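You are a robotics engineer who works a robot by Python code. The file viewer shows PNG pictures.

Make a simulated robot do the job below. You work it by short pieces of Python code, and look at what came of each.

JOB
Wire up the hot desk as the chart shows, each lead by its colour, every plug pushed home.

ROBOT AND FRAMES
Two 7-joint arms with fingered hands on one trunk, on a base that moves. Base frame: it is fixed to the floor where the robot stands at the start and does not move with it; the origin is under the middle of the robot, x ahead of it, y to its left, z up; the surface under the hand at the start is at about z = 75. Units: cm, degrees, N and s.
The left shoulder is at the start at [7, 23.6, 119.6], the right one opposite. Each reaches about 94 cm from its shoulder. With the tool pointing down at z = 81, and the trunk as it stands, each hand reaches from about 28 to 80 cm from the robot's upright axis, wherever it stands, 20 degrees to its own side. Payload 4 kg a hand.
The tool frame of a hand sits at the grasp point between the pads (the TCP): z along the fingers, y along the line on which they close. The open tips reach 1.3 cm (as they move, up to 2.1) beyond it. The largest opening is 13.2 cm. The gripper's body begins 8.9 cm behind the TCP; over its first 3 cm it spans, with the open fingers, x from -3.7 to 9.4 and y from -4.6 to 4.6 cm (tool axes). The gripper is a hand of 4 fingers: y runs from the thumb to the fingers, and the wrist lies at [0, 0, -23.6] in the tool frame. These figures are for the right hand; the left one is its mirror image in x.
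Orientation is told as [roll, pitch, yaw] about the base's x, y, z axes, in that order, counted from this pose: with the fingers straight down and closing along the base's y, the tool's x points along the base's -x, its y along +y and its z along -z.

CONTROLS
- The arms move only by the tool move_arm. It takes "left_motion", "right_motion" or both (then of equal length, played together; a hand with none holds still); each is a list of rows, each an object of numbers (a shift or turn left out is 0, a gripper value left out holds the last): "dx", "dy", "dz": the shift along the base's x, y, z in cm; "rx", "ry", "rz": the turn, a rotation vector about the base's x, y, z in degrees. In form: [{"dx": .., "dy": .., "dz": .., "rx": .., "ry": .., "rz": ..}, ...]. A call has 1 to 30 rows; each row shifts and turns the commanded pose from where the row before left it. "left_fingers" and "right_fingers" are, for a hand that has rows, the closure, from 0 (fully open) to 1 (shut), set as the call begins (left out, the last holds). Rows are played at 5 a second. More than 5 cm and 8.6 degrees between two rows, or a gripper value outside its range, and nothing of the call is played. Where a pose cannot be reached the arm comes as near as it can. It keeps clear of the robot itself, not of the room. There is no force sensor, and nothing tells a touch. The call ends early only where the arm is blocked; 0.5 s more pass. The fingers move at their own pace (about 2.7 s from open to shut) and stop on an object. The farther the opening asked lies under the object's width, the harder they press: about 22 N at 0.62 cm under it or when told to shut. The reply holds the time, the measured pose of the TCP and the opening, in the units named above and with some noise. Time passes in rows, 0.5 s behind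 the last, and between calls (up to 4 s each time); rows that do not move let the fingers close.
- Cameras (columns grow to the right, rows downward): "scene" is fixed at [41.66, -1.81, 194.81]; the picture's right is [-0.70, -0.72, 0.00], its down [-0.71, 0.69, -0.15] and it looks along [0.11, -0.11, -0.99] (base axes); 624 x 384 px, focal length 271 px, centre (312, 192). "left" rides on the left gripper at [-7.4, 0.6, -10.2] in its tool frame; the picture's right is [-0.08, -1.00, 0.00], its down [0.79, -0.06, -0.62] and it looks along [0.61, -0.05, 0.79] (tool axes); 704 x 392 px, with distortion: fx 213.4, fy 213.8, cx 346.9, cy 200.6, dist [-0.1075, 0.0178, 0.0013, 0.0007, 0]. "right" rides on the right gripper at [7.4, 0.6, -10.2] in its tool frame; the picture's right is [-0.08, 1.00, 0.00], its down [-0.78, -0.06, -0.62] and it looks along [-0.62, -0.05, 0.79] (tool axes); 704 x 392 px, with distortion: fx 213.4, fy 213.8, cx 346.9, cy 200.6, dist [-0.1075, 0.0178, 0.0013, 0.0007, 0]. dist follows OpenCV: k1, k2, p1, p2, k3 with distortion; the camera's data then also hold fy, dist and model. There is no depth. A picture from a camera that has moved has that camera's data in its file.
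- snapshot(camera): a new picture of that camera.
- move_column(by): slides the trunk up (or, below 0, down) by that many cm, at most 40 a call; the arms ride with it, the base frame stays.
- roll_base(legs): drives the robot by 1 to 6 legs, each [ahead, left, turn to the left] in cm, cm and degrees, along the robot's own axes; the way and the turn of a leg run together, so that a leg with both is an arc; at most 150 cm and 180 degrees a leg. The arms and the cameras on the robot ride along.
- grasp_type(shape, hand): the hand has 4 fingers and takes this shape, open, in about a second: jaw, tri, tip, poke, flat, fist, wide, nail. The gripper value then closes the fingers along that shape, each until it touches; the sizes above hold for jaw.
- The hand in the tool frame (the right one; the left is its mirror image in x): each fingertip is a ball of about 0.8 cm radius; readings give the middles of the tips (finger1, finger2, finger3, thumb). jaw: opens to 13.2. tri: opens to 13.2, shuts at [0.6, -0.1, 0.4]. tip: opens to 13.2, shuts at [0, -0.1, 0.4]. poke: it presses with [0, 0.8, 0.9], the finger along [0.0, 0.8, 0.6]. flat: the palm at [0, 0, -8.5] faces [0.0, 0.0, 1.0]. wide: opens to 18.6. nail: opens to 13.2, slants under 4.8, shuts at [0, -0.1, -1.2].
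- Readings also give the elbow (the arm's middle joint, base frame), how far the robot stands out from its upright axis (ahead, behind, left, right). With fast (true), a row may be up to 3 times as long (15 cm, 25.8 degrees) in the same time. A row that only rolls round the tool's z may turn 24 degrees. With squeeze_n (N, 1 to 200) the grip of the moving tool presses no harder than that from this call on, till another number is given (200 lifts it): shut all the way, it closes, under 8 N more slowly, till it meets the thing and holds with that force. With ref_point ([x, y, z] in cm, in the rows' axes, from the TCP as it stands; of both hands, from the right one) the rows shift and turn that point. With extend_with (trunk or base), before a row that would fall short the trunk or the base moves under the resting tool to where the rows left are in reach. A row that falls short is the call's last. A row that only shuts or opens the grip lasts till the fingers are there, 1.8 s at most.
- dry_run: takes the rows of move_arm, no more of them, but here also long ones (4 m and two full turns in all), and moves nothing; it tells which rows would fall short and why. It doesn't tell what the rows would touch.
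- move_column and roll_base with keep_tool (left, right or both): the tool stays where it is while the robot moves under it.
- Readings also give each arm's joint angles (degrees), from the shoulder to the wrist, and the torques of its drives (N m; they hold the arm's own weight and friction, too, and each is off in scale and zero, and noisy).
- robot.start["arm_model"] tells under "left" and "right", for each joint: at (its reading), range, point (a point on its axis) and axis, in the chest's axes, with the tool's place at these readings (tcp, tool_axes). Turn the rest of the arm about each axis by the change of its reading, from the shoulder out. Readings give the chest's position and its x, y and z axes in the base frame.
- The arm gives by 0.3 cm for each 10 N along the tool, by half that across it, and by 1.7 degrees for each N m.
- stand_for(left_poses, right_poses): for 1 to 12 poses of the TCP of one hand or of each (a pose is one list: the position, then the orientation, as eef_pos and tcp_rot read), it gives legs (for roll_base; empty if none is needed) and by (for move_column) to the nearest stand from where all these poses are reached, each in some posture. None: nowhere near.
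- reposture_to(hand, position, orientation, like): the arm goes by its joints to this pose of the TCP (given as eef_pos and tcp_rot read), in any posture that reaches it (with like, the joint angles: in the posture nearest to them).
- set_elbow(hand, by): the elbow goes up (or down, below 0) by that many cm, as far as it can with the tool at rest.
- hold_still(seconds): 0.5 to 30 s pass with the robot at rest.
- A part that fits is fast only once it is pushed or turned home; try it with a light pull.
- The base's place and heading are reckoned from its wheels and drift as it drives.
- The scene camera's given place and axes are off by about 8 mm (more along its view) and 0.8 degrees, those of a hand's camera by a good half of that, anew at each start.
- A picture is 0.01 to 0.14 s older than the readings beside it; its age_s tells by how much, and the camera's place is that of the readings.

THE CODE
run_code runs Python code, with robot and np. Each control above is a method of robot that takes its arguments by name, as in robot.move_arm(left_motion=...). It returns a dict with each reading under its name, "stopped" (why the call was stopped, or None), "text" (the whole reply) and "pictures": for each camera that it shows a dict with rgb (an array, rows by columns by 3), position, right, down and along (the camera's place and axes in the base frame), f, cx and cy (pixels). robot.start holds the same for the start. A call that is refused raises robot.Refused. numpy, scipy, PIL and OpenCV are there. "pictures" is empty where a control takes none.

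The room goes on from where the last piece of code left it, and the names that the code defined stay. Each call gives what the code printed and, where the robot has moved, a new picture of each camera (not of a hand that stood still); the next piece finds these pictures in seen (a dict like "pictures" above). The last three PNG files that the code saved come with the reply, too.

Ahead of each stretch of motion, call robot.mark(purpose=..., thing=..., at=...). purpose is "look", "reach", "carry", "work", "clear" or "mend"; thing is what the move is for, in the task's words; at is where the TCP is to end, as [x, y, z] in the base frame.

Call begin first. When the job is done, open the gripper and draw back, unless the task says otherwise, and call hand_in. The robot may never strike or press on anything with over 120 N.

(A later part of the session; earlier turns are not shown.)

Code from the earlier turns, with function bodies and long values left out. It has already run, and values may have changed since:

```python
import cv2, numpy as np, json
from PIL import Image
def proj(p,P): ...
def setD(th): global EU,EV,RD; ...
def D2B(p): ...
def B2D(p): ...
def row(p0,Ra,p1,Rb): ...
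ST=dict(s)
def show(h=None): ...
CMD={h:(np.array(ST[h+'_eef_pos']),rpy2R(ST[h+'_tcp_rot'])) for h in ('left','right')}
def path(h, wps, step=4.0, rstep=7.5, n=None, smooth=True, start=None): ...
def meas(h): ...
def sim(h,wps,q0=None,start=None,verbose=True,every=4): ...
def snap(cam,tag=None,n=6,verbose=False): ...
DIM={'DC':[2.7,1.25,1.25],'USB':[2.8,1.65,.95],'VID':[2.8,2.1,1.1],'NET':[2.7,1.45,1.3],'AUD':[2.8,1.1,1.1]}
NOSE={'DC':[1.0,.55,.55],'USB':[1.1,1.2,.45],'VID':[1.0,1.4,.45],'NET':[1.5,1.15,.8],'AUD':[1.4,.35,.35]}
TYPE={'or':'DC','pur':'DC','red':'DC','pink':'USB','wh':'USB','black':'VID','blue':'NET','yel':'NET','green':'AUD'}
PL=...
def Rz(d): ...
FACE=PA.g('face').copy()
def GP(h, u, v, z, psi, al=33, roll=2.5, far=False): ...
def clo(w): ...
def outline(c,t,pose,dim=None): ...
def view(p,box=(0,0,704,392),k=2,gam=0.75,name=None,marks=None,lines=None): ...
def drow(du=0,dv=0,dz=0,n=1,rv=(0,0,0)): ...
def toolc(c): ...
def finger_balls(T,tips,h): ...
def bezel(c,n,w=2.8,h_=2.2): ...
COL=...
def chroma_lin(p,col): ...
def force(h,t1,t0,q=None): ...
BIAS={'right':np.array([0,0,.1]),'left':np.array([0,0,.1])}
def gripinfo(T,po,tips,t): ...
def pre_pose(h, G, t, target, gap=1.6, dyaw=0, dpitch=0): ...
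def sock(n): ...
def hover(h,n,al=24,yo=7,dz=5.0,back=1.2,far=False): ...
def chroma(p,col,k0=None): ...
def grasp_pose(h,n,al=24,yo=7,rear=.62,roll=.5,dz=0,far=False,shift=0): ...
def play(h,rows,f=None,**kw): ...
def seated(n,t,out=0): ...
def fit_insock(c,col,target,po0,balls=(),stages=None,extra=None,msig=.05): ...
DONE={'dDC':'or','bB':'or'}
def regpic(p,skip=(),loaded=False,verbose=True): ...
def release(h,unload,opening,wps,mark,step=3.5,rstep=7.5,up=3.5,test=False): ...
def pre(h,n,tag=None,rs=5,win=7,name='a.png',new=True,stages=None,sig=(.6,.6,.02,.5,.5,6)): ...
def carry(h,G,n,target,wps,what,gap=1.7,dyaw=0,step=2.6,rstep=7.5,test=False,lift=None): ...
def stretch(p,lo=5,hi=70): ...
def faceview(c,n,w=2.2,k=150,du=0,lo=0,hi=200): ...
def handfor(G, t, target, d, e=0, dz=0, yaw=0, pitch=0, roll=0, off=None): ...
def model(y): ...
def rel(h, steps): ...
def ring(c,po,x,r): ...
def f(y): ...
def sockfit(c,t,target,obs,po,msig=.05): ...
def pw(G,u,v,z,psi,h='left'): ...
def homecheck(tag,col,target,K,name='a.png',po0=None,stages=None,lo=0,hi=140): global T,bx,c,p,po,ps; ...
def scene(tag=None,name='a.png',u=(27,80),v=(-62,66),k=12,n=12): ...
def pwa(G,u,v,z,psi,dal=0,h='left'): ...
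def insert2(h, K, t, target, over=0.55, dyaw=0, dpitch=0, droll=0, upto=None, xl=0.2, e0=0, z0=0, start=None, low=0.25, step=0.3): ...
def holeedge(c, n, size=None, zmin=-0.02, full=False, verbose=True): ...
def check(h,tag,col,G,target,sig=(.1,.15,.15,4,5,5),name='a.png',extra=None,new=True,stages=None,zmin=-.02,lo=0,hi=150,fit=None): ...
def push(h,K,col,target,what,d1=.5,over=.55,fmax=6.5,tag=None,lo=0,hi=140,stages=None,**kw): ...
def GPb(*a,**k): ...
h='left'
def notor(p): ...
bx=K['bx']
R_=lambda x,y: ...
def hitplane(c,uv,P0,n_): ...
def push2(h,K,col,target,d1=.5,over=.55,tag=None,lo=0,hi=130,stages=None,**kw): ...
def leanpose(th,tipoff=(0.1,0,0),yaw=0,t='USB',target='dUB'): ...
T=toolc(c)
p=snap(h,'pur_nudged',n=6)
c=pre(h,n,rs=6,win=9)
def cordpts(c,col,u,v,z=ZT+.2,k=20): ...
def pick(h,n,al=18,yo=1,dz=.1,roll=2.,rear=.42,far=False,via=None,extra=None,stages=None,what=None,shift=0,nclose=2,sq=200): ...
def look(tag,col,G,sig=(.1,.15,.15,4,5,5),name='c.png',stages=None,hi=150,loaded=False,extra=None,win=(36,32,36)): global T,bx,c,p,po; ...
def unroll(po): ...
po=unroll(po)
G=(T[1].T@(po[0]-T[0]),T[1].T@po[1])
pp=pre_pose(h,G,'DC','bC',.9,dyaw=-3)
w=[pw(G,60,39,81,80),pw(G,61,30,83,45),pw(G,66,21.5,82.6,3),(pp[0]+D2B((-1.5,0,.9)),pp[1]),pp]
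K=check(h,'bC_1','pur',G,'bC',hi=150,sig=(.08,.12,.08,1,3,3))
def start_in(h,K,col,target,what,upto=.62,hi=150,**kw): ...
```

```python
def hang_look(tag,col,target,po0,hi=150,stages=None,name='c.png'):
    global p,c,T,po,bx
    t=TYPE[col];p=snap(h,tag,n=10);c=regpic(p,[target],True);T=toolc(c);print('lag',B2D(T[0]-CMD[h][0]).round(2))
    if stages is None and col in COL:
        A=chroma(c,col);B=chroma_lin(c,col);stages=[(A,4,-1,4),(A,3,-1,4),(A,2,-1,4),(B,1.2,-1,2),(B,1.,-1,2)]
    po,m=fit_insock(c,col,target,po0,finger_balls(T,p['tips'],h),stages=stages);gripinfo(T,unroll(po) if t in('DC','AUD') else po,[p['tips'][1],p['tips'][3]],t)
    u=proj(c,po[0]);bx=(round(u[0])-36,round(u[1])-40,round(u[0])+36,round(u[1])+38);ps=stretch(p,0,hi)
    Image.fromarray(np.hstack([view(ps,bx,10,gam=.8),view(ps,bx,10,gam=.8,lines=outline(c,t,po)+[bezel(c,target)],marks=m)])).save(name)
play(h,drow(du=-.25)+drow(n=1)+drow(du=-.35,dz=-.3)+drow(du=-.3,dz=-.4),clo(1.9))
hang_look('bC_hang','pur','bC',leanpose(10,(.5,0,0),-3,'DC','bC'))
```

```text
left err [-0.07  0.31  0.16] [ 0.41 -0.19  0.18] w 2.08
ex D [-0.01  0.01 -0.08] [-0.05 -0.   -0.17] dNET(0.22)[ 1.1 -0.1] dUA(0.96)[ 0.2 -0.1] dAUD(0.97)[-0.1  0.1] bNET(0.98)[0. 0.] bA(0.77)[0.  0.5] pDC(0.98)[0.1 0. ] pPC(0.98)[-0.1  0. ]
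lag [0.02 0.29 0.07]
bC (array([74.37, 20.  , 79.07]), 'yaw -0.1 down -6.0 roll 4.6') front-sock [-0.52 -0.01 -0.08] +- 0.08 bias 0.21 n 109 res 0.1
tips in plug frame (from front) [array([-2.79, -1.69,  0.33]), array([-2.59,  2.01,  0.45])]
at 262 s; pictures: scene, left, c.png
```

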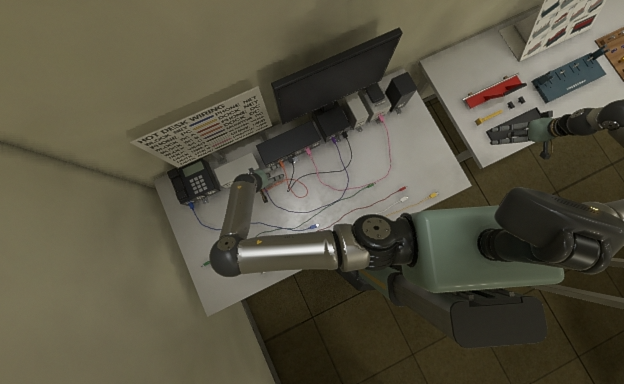

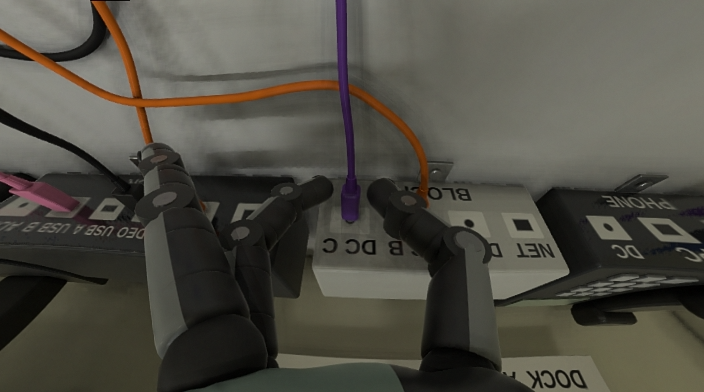

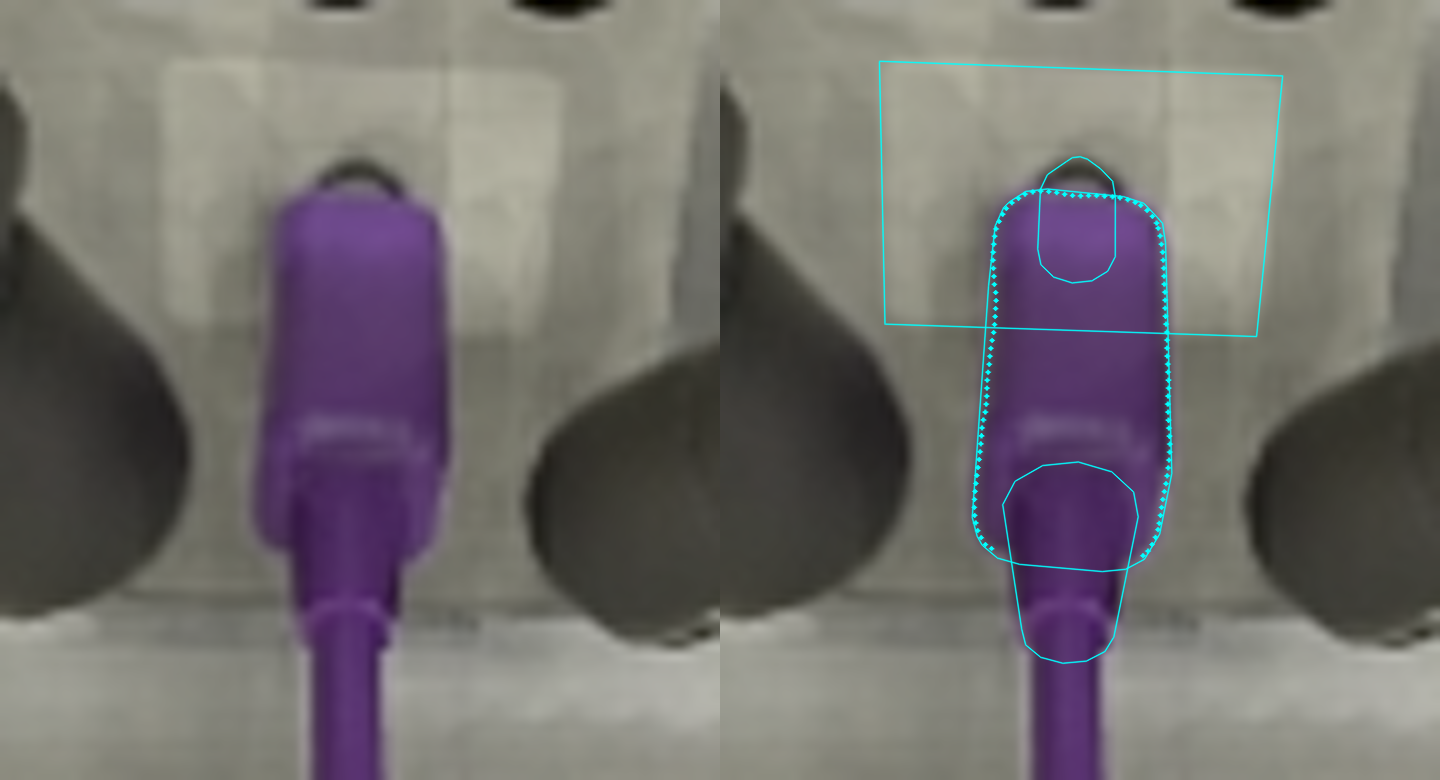

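```python
def repinch_push(h,col,target,po,T,behind=.33,dyaw=1.5,over=.6,zup=.03,hi=150,stages=None,sq=200,what=None):
    # tips to the plug's axis just behind its body; close; lift onto the socket's axis and push
    t=TYPE[col];L=DIM[t][0];p0,Rc=CMD[h];off=p0-T[0];gt=np.array([0,0,.42]);S_=D2B(sock(target));ax=(RD@Rz(FACE[1]))[:,0]
    Rr=Rz(dyaw);Rn=Rr@T[1];hand=lambda X:(X-Rn@gt+off,Rr@Rc)
    X0=po[0]-po[1][:,0]*(L/2+behind)+[0,0,zup];a=hand(X0);t0=ST[h+'_joint torques']
    Xe=S_-ax*(L+behind)+[0,0,zup];d0=(X0-Xe)@ax;print('to go',round(-d0,2),'offset',B2D(X0-Xe).round(2))
    robot.mark(purpose='work',thing=what,at=hand(Xe)[0].tolist())
    play(h,[row(p0,Rc,*a)]);play(h,drow(n=2),1.0,squeeze_n=sq);print(ST[h+'_fingertips'])
    P=[a,hand(Xe+ax*(d0+.12))];n_=int(np.ceil((over-d0-.12)/.33));P+=[hand(Xe+ax*(d0+.12+(over-d0-.12)*(i+1)/n_)) for i in range(n_)]
    play(h,[row(*x,*y) for x,y in zip(P[:-1],P[1:])]);print('home force',force(h,ST[h+'_joint torques'],t0)[0],ST[h+'_fingertips'])
    K=dict(off=off,t0=t0,G=(Rn.T@(S_-ax*L/2-(Xe-Rn@gt)),Rn.T@RD@Rz(FACE[1])));homecheck(target+'_home',col,target,K,hi=hi,stages=stages);return K
K=repinch_push(h,'pur','bC',po,T,what='purple plug into BLOCK DC C')
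```

```text
to go 0.5 offset [-0.5  -0.02 -0.38]
left err [0.08 0.42 0.13] [ 0.41 -0.08  0.37] w 2.08
left err [0.05 0.42 0.12] [ 0.22 -0.07  0.22] w 0.98
[[-2.29, 8.7, -0.12], [0.0, 1.08, 0.48], [2.35, 8.77, -0.06], [-0.02, -1.29, 0.3]]
left err [-0.59  0.51  0.06] [0.53 0.32 0.2 ] w 0.94
home force [ 8.9  1.6 -4.3] [[-2.27, 7.78, 0.43], [0.0, 1.08, 0.48], [2.3, 7.81, 0.46], [-0.06, -1.19, 0.4]]
ex D [-0.66  0.2  -0.07] [-0.   -0.   -0.15] dNET(0.56)[0.5 0.1] dUA(0.96)[-0. -0.] bNET(0.99)[0.1 0. ] bA(0.85)[0.  0.4] pDC(0.98)[0.1 0. ] pPC(0.99)[-0.1 -0. ]
lag [-0.65  0.2   0.  ]
if no slip: front [-0.05  0.19 -0.02]
bC (array([74.77, 20.05, 79.14]), 'yaw -1.8 down -5.1 roll 2.0') front-sock [-0.12 -0.   -0.03] +- 0.12 bias 0.35 n 68 res 0.05
tips in plug frame (from front) [array([-2.81, -0.94,  0.32]), array([-2.84,  1.33,  0.24]), array([-0.69, -7.67,  1.19]), array([-5.19, -7.6 ,  0.38])]
at 266 s; pictures: scene, left, a.png
```

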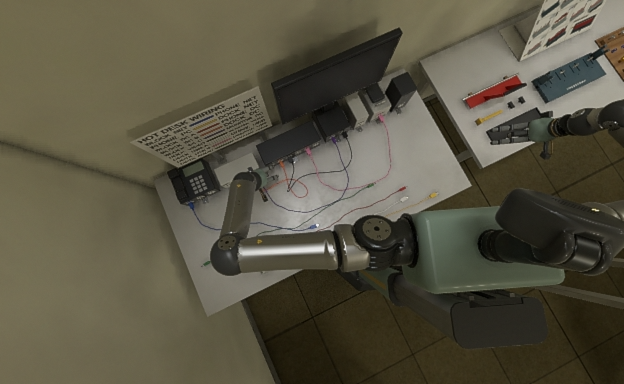

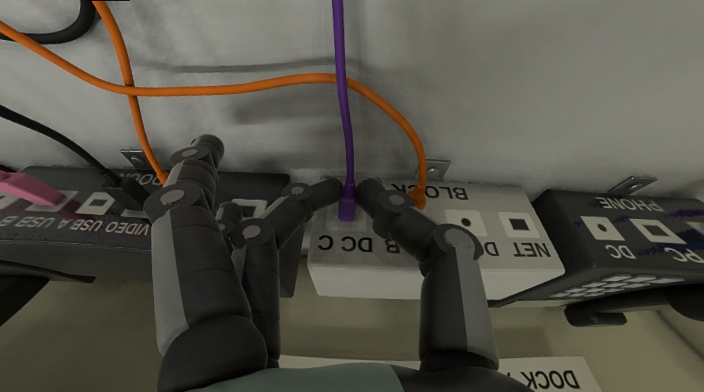

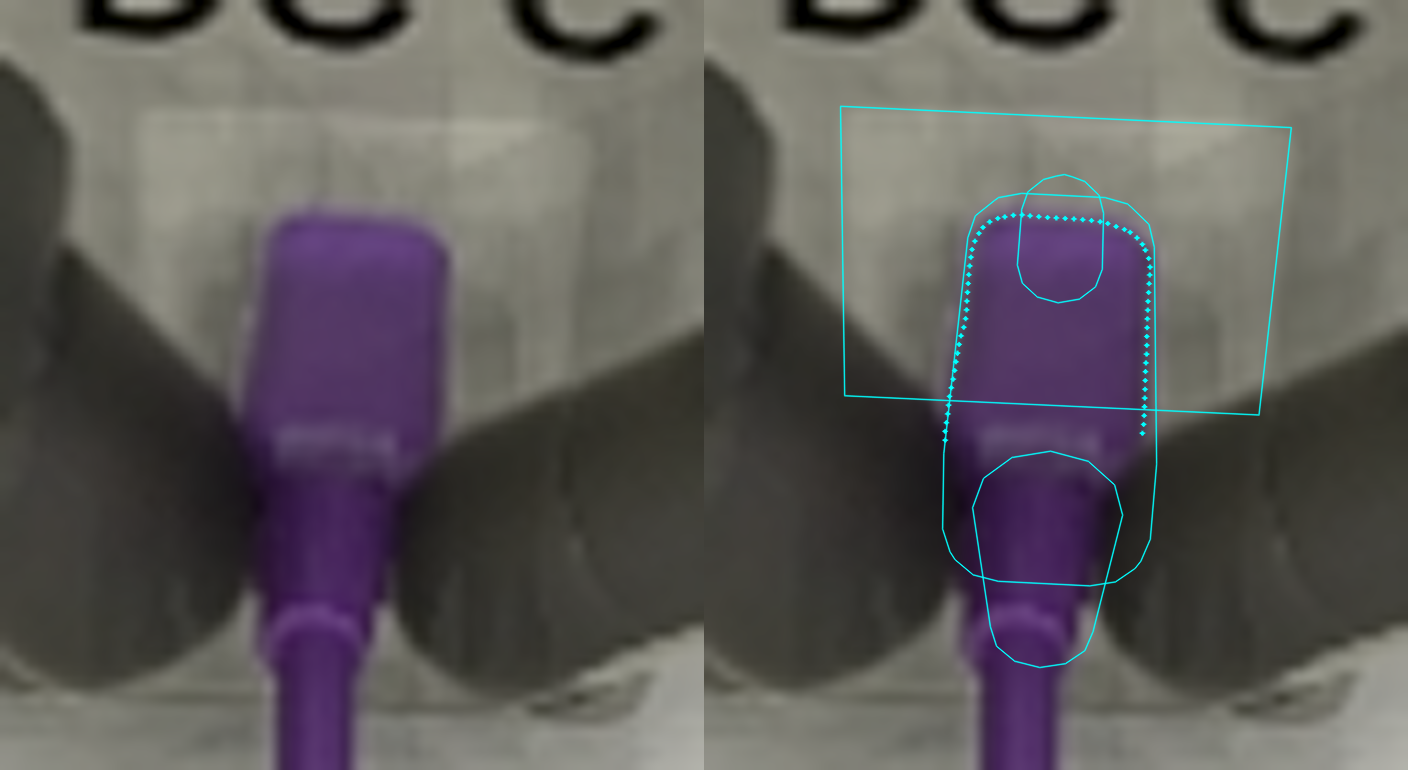

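```python
play(h,drow(du=.45,dv=-.1,n=2));print(force(h,ST[h+'_joint torques'],K['t0'])[0],ST[h+'_fingertips'])
homecheck('bC_home2','pur','bC',K,hi=150)
```

```text
left err [-0.78  0.64 -0.05] [0.54 0.52 0.3 ] w 0.95
[13.6  2.1 -5.6] [[-2.27, 7.78, 0.43], [0.0, 1.08, 0.48], [2.3, 7.81, 0.46], [0.06, -1.19, 0.16]]
ex D [-0.84  0.26 -0.17] [-0.08  0.   -0.17] dNET(0.57)[ 0.6 -0. ] dUA(0.96)[-0.  -0.1] bNET(0.98)[ 0. -0.] bA(0.95)[0.1 0.2] pDC(0.98)[ 0.1 -0. ] pPC(0.98)[-0.1 -0.1]
lag [-0.82  0.25 -0.1 ]
if no slip: front [ 0.22  0.14 -0.14]
bC (array([74.9 , 20.  , 79.27]), 'yaw -0.1 down -0.2 roll 3.4') front-sock [ 0.01 -0.01 -0.02] +- 0.09 bias 0.5 n 67 res 0.07
tips in plug frame (from front) [array([-2.71, -0.92, -0.01]), array([-2.62,  1.37,  0.11]), array([-0.84, -7.67,  1.18]), array([-5.25, -7.52,  0.02])]
at 266 s; pictures: scene, a.png
```

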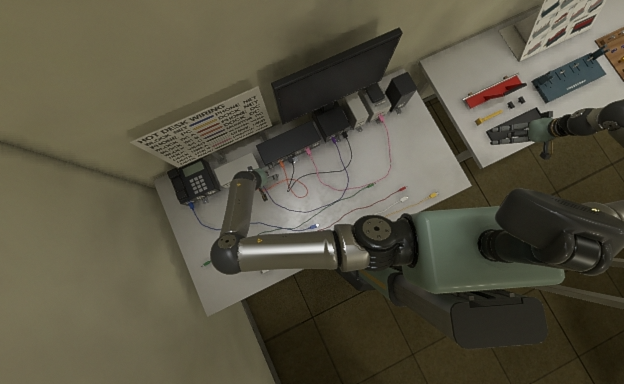

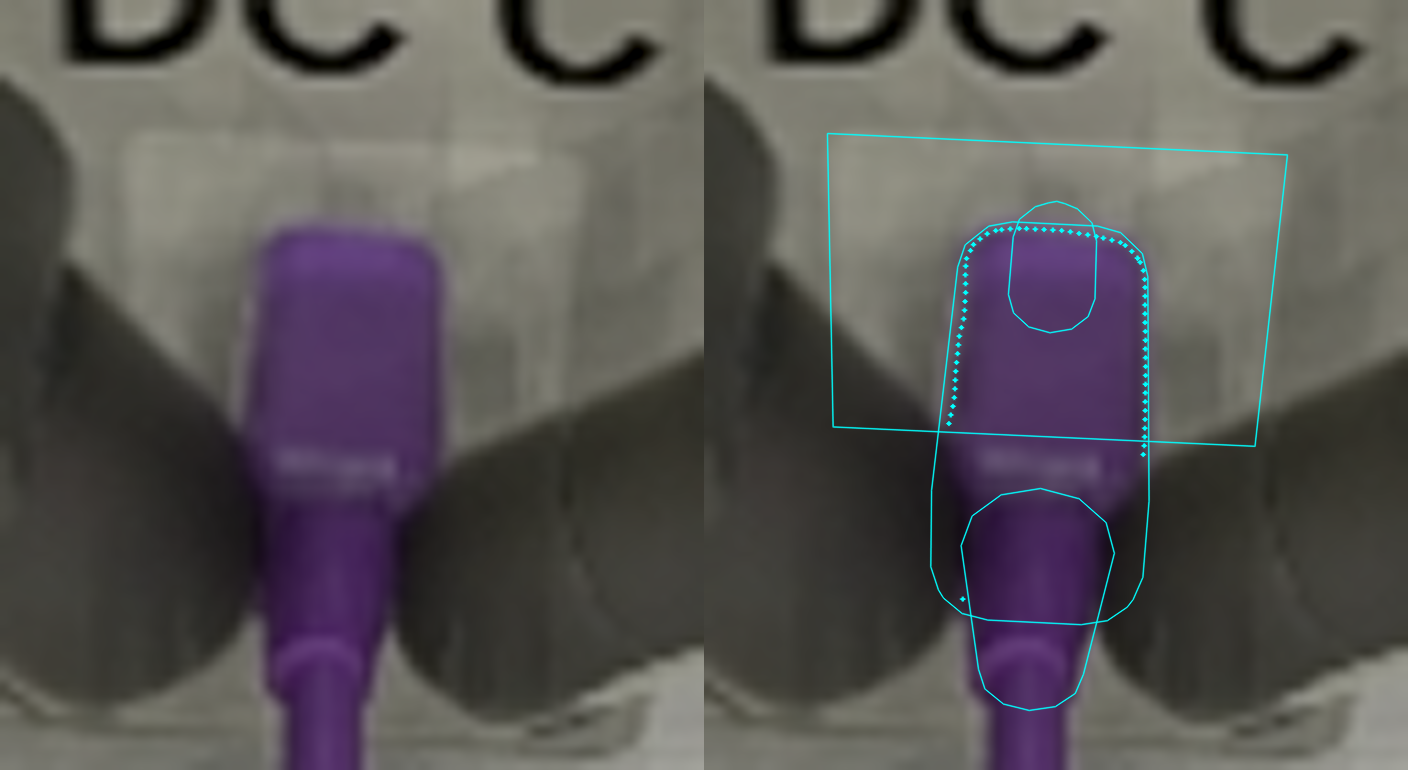

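```python
DONE['bC']='pur';n='blueL';print(PL[n]);BIAS[h]=D2B((.02,.3,.13))
hv=hover(h,n,al=18,yo=1,dz=4.2)
wps=[GP(h,62,17,84,-25,18,2),GP(h,51,11.5,83,-70,18,2),hv]
gp=grasp_pose(h,n,al=18,yo=1,dz=.1,roll=2,rear=.42)
release(h,.8,2.3,wps+[gp],None,test=True);sim(h,wps+[gp],every=2)
print(B2D(ST['chest position']))
```

```text
[np.float64(43.57611302205617), np.float64(7.415906561434979), -95.6]
every row is in reach
left fingertips at the last pose, as now bent (base frame): [[38.5, -1.2, 75.7], [43.7, -6.0, 76.2], [36.7, -5.2, 77.2], [45.8, -6.9, 76.3]]
0 [ 53.  99. -94. 106. -32.  -8.  16.] 0.0 [ 43.  31. 130.]
2 [ 50. 110. -97. 119. -27.  -7.   2.] 0.0 [ 38.  31. 134.]
4 [ 48. 114. -99. 124. -23.  -5. -13.] 0.0 [ 36.  31. 136.]
6 [  46.  115. -101.  127.  -22.   -2.  -28.] 0.0 [ 36.  31. 136.]
8 [  43.  115. -102.  129.  -22.   -2.  -41.] 0.0 [ 36.  31. 137.]
10 [  41.  113. -103.  130.  -21.   -2.  -56.] 0.0 [ 37.  31. 136.]
12 [  38.  109. -106.  131.  -20.   -5.  -69.] 0.0 [ 39.  31. 134.]
13 [  37.  101. -110.  127.  -15.   -9.  -71.] 0.0 [ 42.  31. 131.]
[ 17.11239346 -22.07980956 128.42      ]
at 266 s; pictures: scene
```

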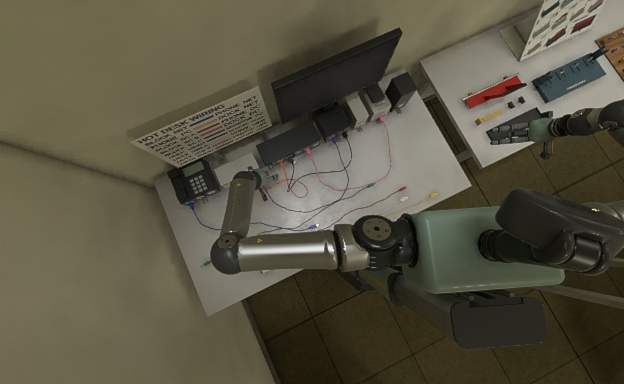

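```python
release(h,.8,2.3,wps,dict(purpose='reach',thing='blue lead, free plug',at=hv[0].tolist()),rstep=8.2)
c=pre(h,n,tag='blueL_pre3',rs=8,win=9);print(ST[h+'_fingertips'])
q=scene(name='b.png')
```

```text
left err [-0.18  0.62 -0.07] [0.52 0.22 0.3 ] w 0.95
left err [0.1  0.27 0.07] [-0.47 -0.46  0.15] w 2.31
left D [43.89  9.71 80.53] rpy [2.1, 18.4, 66.0] w 2.31 q [41.4, 110.9, -109.9, 131.2, -20.8, -4.2, -72.8] el [ 38.  31. 135.]
ex D [ 0.04  0.02 -0.06] [0.01 0.02 0.02] dUA(0.97)[-0.  0.] dAUD(0.99)[ 0.1 -0. ] drv(0.31)[0.4 1.8] spk(0.17)[ 0.3 -1.6]
bias [0.06 0.32 0.07]
plug x [ 0.01  0.   -0.   -0.08  0.09 -1.89  0.28] +- [0.03 0.01 0.02 0.47 0.48 0.54 0.09] n 113 res 0.16
blueL [ 43.58   7.58 -97.49]
[[-2.33, 10.1, -1.0], [-0.03, 2.0, 0.56], [2.32, 10.2, -1.17], [-0.02, -2.21, 0.46]]
at 271 s; pictures: scene, left, a.png, b.png
```

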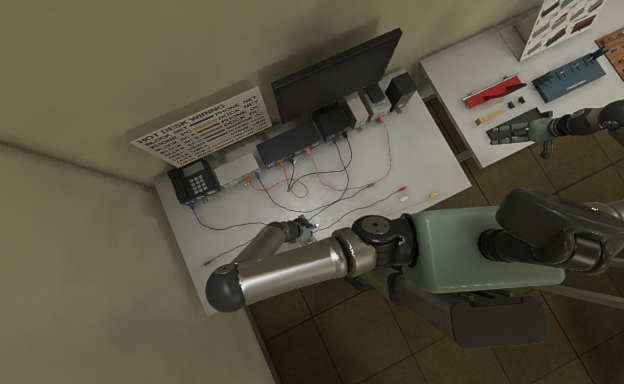

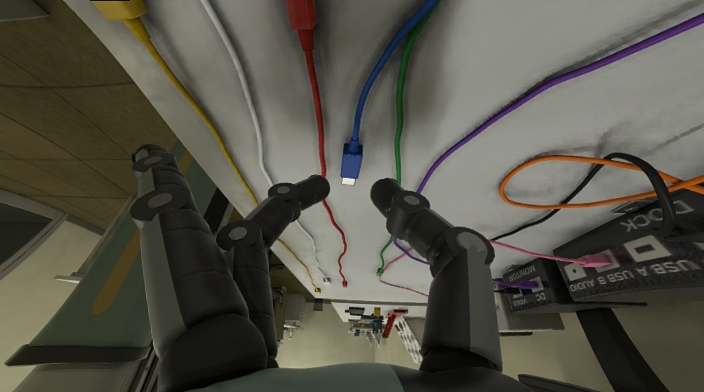

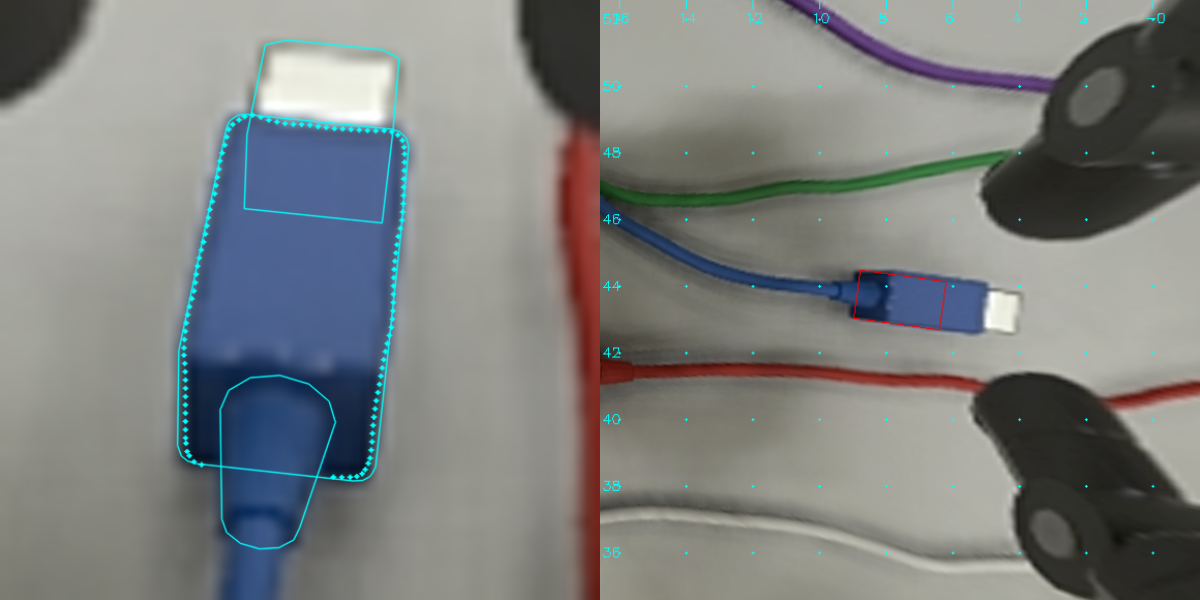

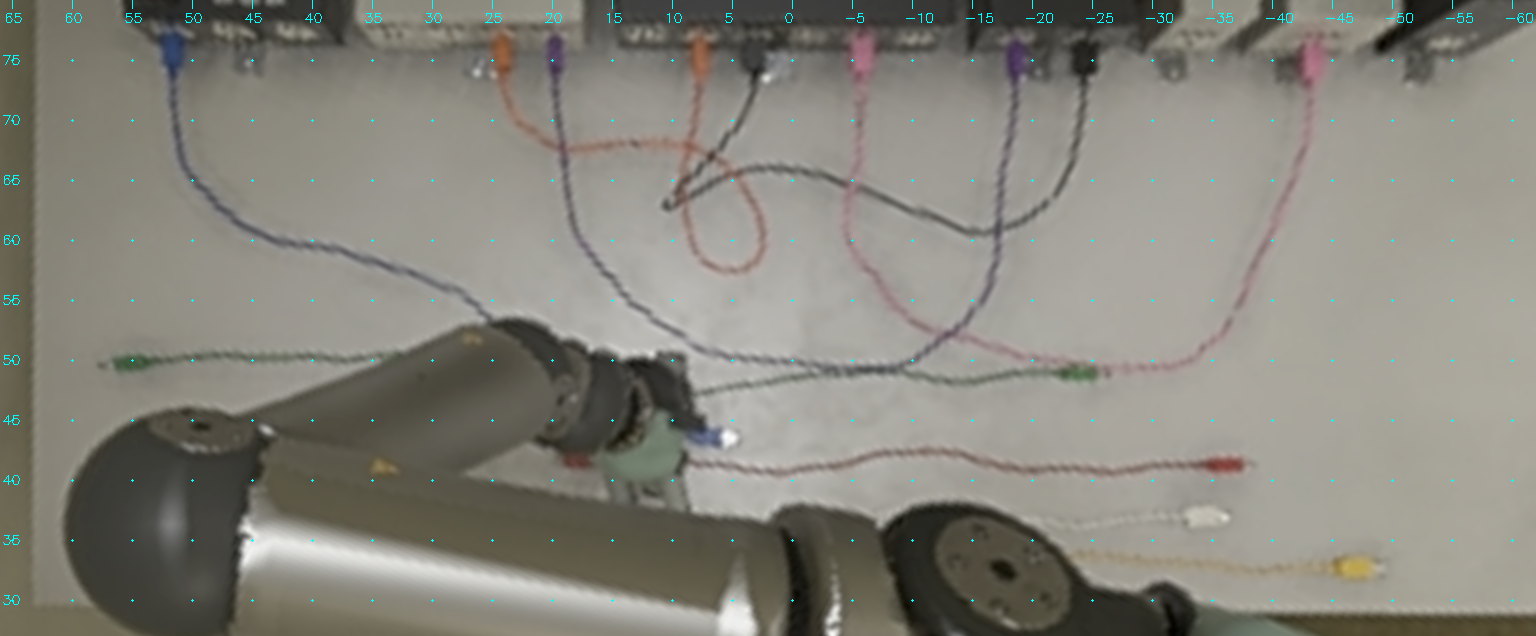

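```python
G=pick(h,n,what='blue lead, free plug',shift=.25,dz=.1,roll=2,yo=1)
```

```text
left err [-0.07  0.48  0.13] [ 0.02 -0.49  0.39] w 2.31
force [-0.2 -1.7 -5.4]
left err [0.11 0.42 0.09] [-0.17 -0.46  0.29] w 1.18
[[-2.34, 9.32, -0.54], [0.01, 1.18, 0.45], [2.38, 9.57, -0.73], [0.0, -1.45, 0.27]] force [-0.6 -0.7 -1.9]
ex D [ 0.03 -0.1   0.04] [ 0.02 -0.01  0.01] dAUD(0.98)[-0.   0.1] drv(0.97)[ 0.  -0.1] spk(0.36)[-0.4  0.7]
lag [ 0.03 -0.1   0.03]
plug x [ 0.04 -0.05  0.04  0.9  -0.41  0.92  0.11] +- [0.06 0.01 0.04 1.56 1.06 0.75 0.13] n 83 res 0.07
(array([43.85,  7.5 , 75.79]), 'yaw -96.6 down -0.4 roll 0.9') half height 0.64
tips in plug frame (from front) [array([-2.16, -1.14,  0.39]), array([-2.15,  1.49,  0.44]), array([-0.18, -7.7 ,  1.4 ]), array([-4.56, -7.64,  0.01])]
at 274 s; pictures: scene, left, a.png
```

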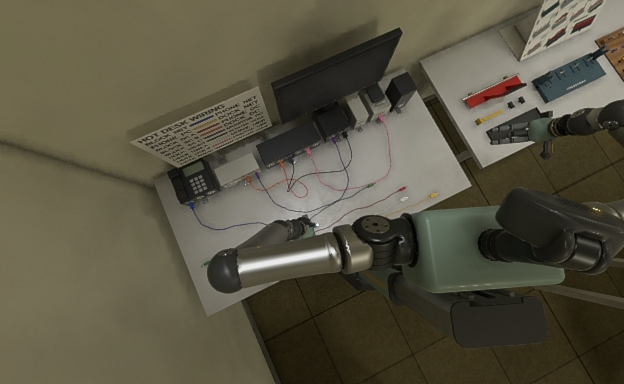

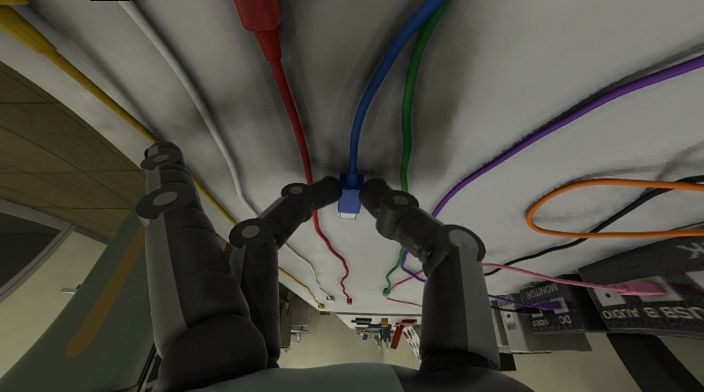

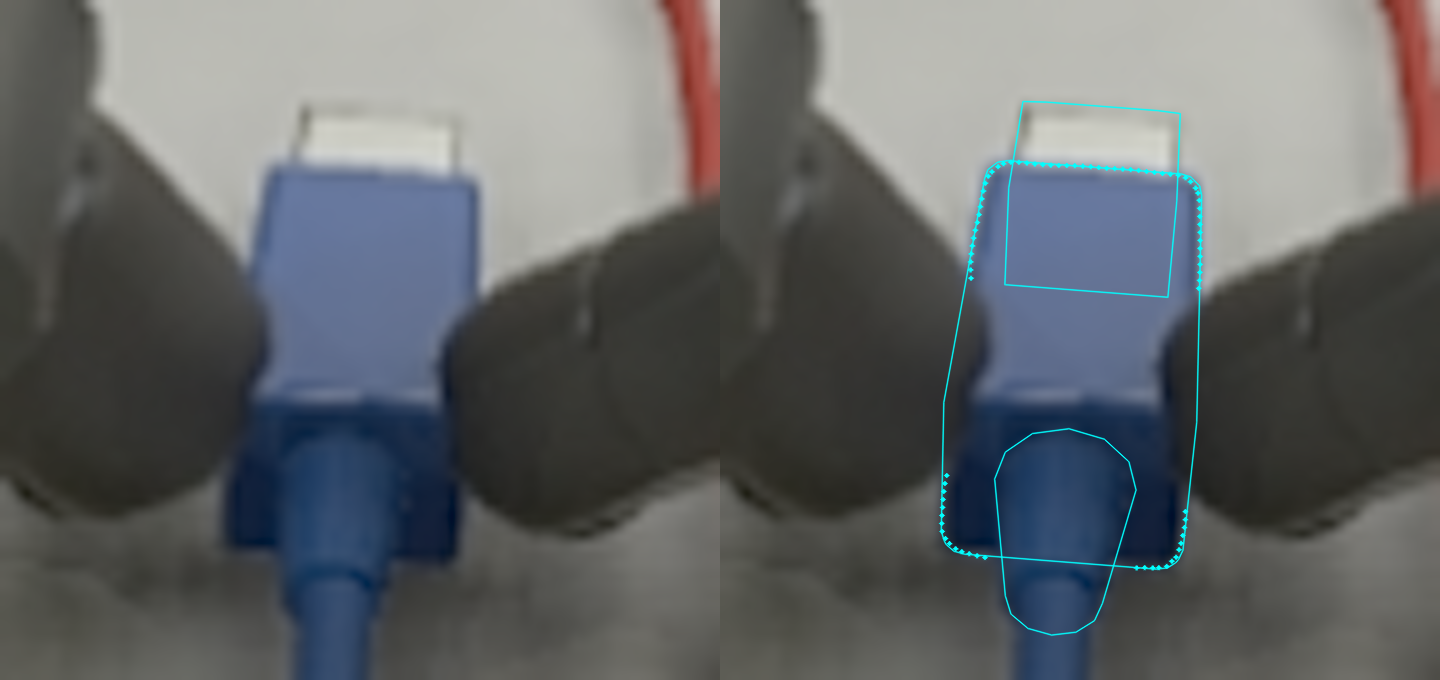

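```python
wps=[pw(G,46,11,80.5,-85),pw(G,54,22,82.5,-45),pw(G,63.5,31.5,81.5,-7)]
carry(h,G,n,'bNET',wps,'',gap=1.1,dyaw=-3.5,test=True)
carry(h,G,n,'bNET',wps,'blue lead to BLOCK NET',gap=1.1,dyaw=-3.5,step=3)
K=check(h,'bNET_1','blue',G,'bNET',hi=170,zmin=.05,sig=(.08,.12,.08,3,3,3))
q=scene(name='b.png')
```

```text
every row is in reach
left fingertips at the last pose, as now bent (base frame): [[75.4, 0.5, 80.2], [81.0, 7.0, 79.6], [79.3, -1.3, 81.8], [82.0, 9.4, 79.6]]
18 rows
left err [0.1  0.44 0.09] [ 0.59 -0.35  0.35] w 1.11
left D [71.43 33.64 80.05] rpy [2.0, 17.9, 157.3] w 1.11 q [57.9, 101.7, -106.0, 85.6, -24.6, 9.6, 7.1] el [ 42.  31. 130.]
[[-2.31, 7.75, 0.42], [0.01, 1.18, 0.45], [2.33, 7.74, 0.41], [-0.07, -1.44, 0.29]]
ex D [0.15 0.13 0.08] [-0.04 -0.01 -0.04] dNET(0.98)[-0.1  0.1] dUA(0.24)[-1.1 -0. ] bNET(0.95)[ 0.2 -0.1] bA(0.31)[-3.3 -5. ] pDC(0.44)[-2.8 -1.9] pPC(0.98)[-0.1  0.1]
bNET hole offset [-0.005 -0.006] res 0.002 
lag [0.15 0.13 0.09]
plug x [-0.01 -0.   -0.05  0.14  1.46 -0.18  0.19] +- [0.06 0.01 0.05 1.48 1.03 0.7  0.13] n 82 res 0.07
(array([72.48, 33.53, 79.33]), 'yaw -3.7 down 1.2 roll 0.7') front-sock [-2.46  0.24  0.01] tip-sock [-0.96  0.14 -0.02]
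idle tip [73.16 25.74 80.73] clear when home -0.13
tips in plug frame (from front) [array([-2.16, -1.14,  0.42]), array([-2.22,  1.48,  0.43])]
at 278 s; pictures: scene, left, a.png, b.png
```

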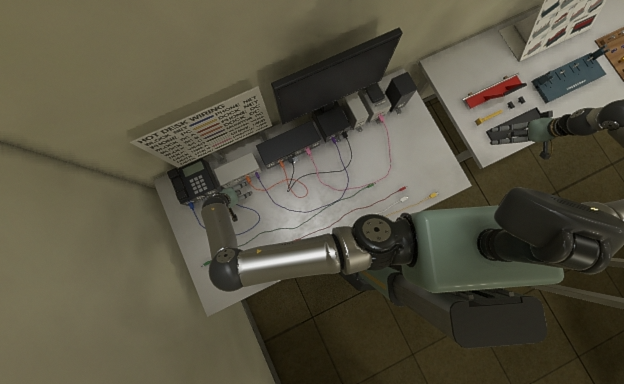

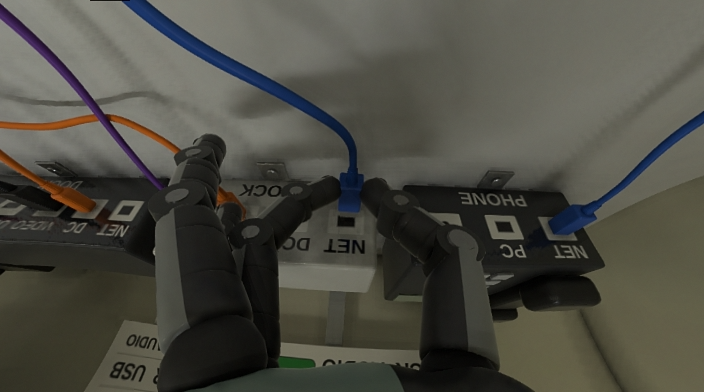

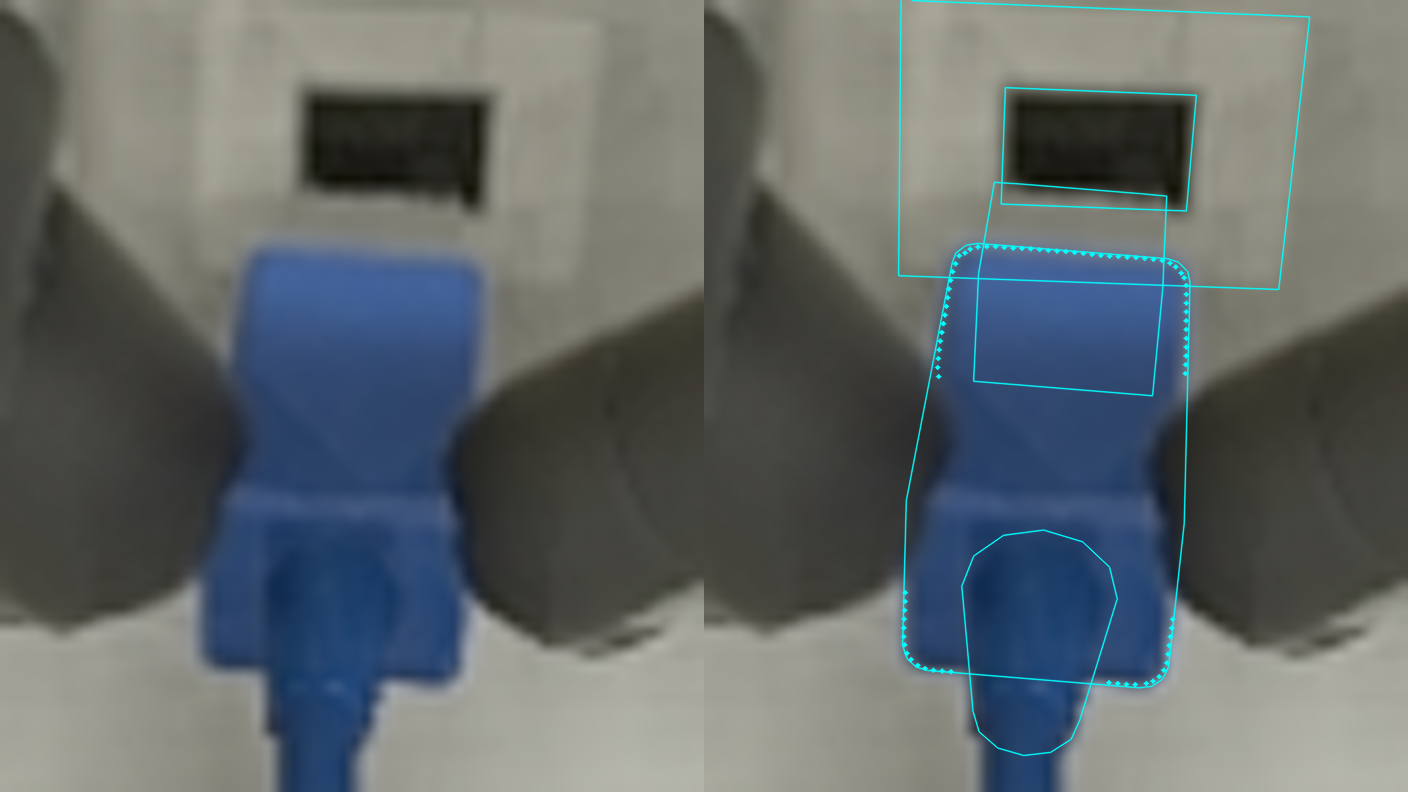

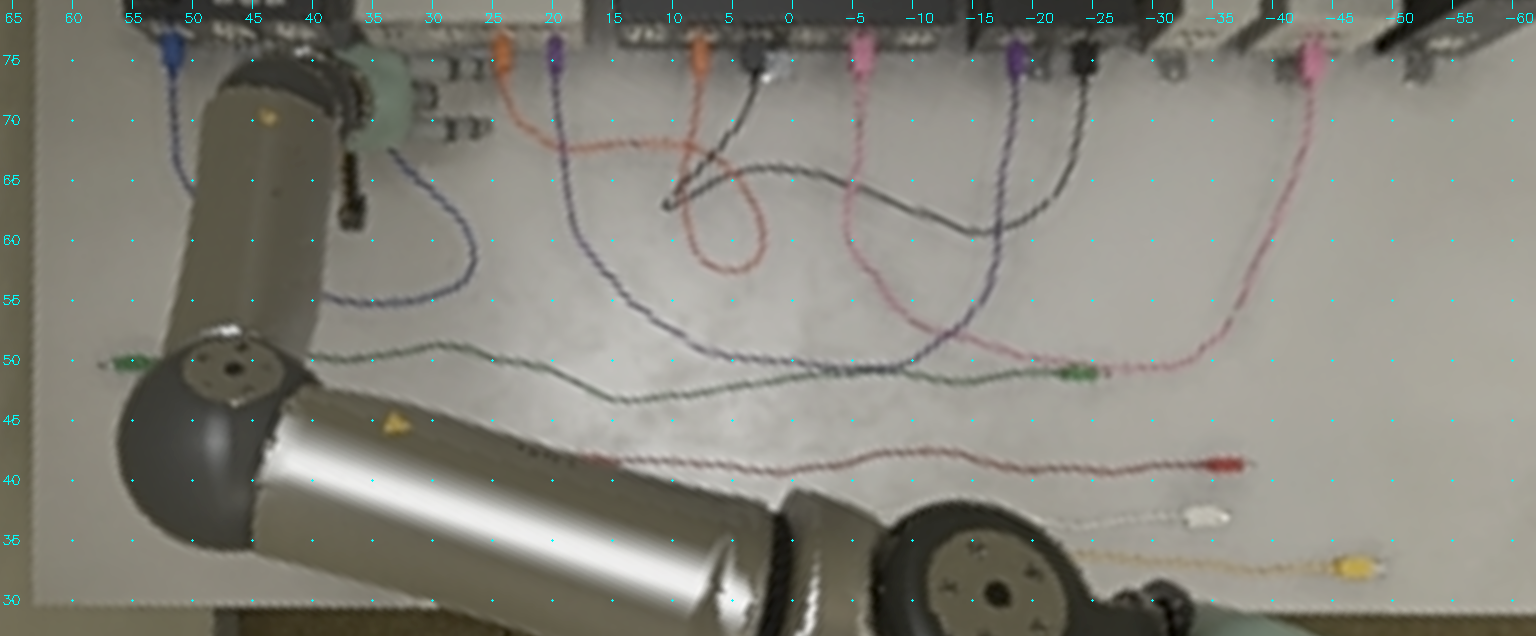

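```python
rows,e=insert2(h,K,'NET','bNET',upto=-.35,dyaw=0,dpitch=-1,droll=-.5)
play(h,rows);G=K['G']
K=check(h,'bNET_2','blue',G,'bNET',hi=170,zmin=.15,sig=(.05,.1,.05,2,2,2))
```

```text
left err [0.04 0.45 0.16] [ 0.44 -0.3   0.27] w 1.11
ex D [0.04 0.14 0.11] [-0.02 -0.01  0.05] dNET(0.98)[0. 0.] bNET(0.71)[ 0.5 -2.3] bA(0.26)[-4.4 -5.2] pDC(0.56)[ 0.1 -0.2] pPC(0.99)[ 0. -0.]
bNET hole offset [-0.011  0.01 ] res 0.004 
lag [0.04 0.15 0.11]
plug x [ 0.   -0.   -0.    0.11  0.12  0.06  0.15] +- [0.04 0.01 0.03 1.27 0.94 0.64 0.12] n 82 res 0.07
(array([72.98, 33.41, 79.31]), 'yaw -3.6 down 0.2 roll 0.3') front-sock [-1.95  0.13  0.02] tip-sock [-0.45  0.03  0.01]
idle tip [73.64 25.64 80.8 ] clear when home -0.1
tips in plug frame (from front) [array([-2.16, -1.14,  0.43]), array([-2.22,  1.49,  0.43])]
at 279 s; pictures: scene, left, a.png
```

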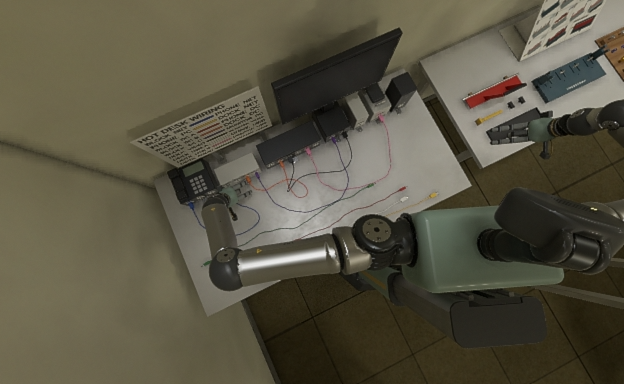

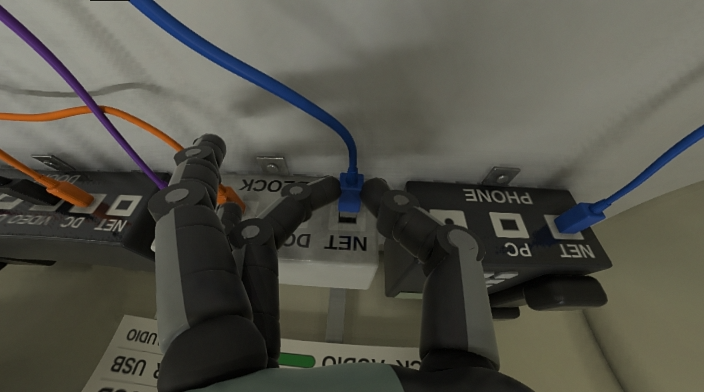

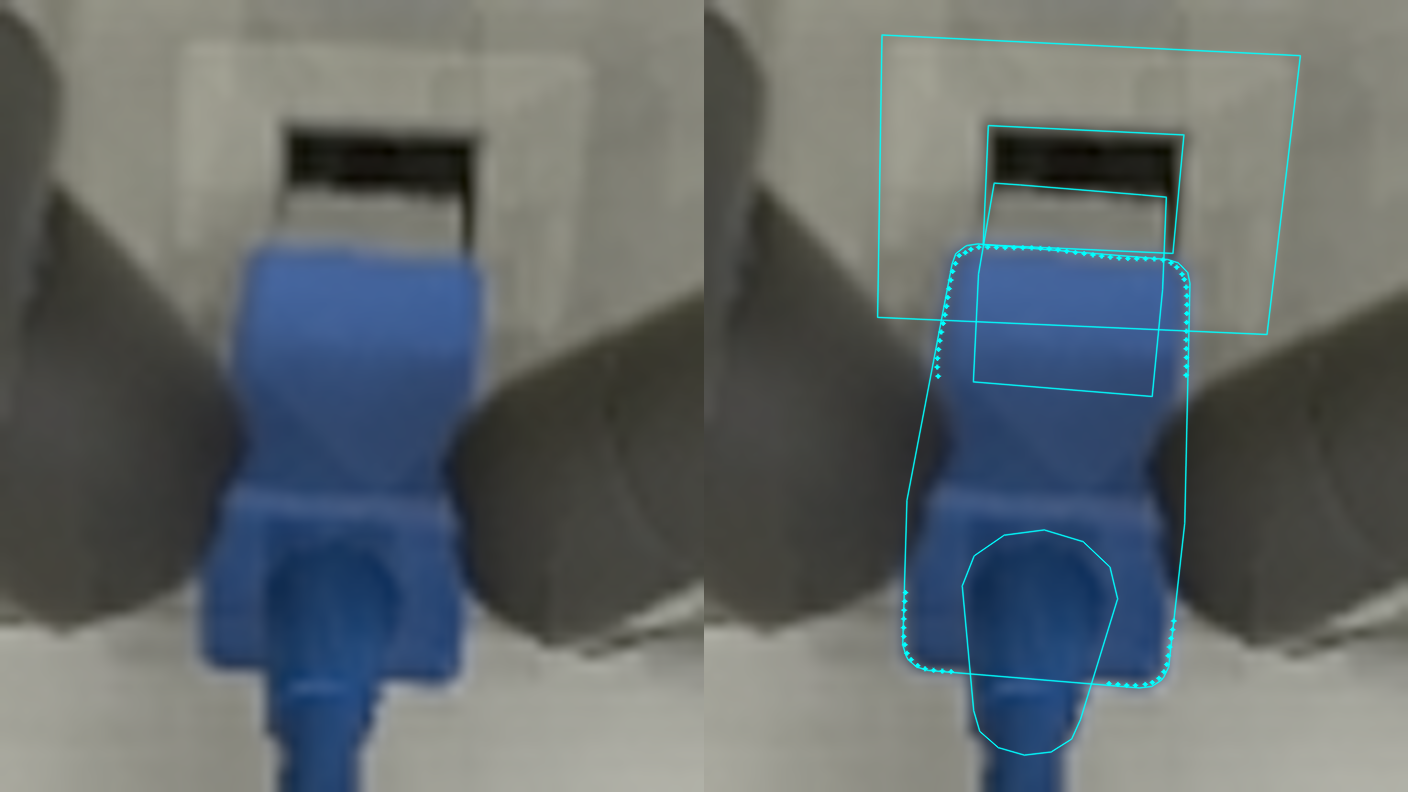

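```python
push(h,K,'blue','bNET','blue plug into BLOCK NET',hi=170,low=.15,over=.8,fmax=7,d1=.6)
```

```text
left err [-0.14  0.58  0.22] [ 0.63 -0.21  0.44] w 1.1
entry force [ 2.7 -0.2 -2. ] lag [-0.18  0.12  0.06]
left err [-0.83  0.72  0.17] [0.58 0.29 0.5 ] w 1.2
home force [11.9  0.1 -5.6] [[-2.31, 7.75, 0.42], [0.01, 1.18, 0.45], [2.33, 7.74, 0.41], [0.02, -1.38, 0.24]]
ex D [-0.8   0.31  0.15] [-0.02 -0.   -0.06] dNET(0.98)[-0. -0.] bA(0.27)[ 6.1 -2.6] pDC(0.97)[0.1 0. ] pPC(0.98)[-0.1  0. ]
lag [-0.84  0.14  0.05]
if no slip: front [-0.07 -0.01 -0.14]
bNET (array([74.9 , 33.25, 79.21]), 'yaw -2.0 down -2.9 roll 1.1') front-sock [-0.03  0.   -0.02] +- 0.08 bias 0.21 n 82 res 0.08
tips in plug frame (from front) [array([-2.21, -1.09,  0.46]), array([-2.12,  1.47,  0.5 ]), array([-0.31, -7.7 ,  1.54]), array([-4.78, -7.56,  0.3 ])]
at 282 s; pictures: scene, left, a.png
```

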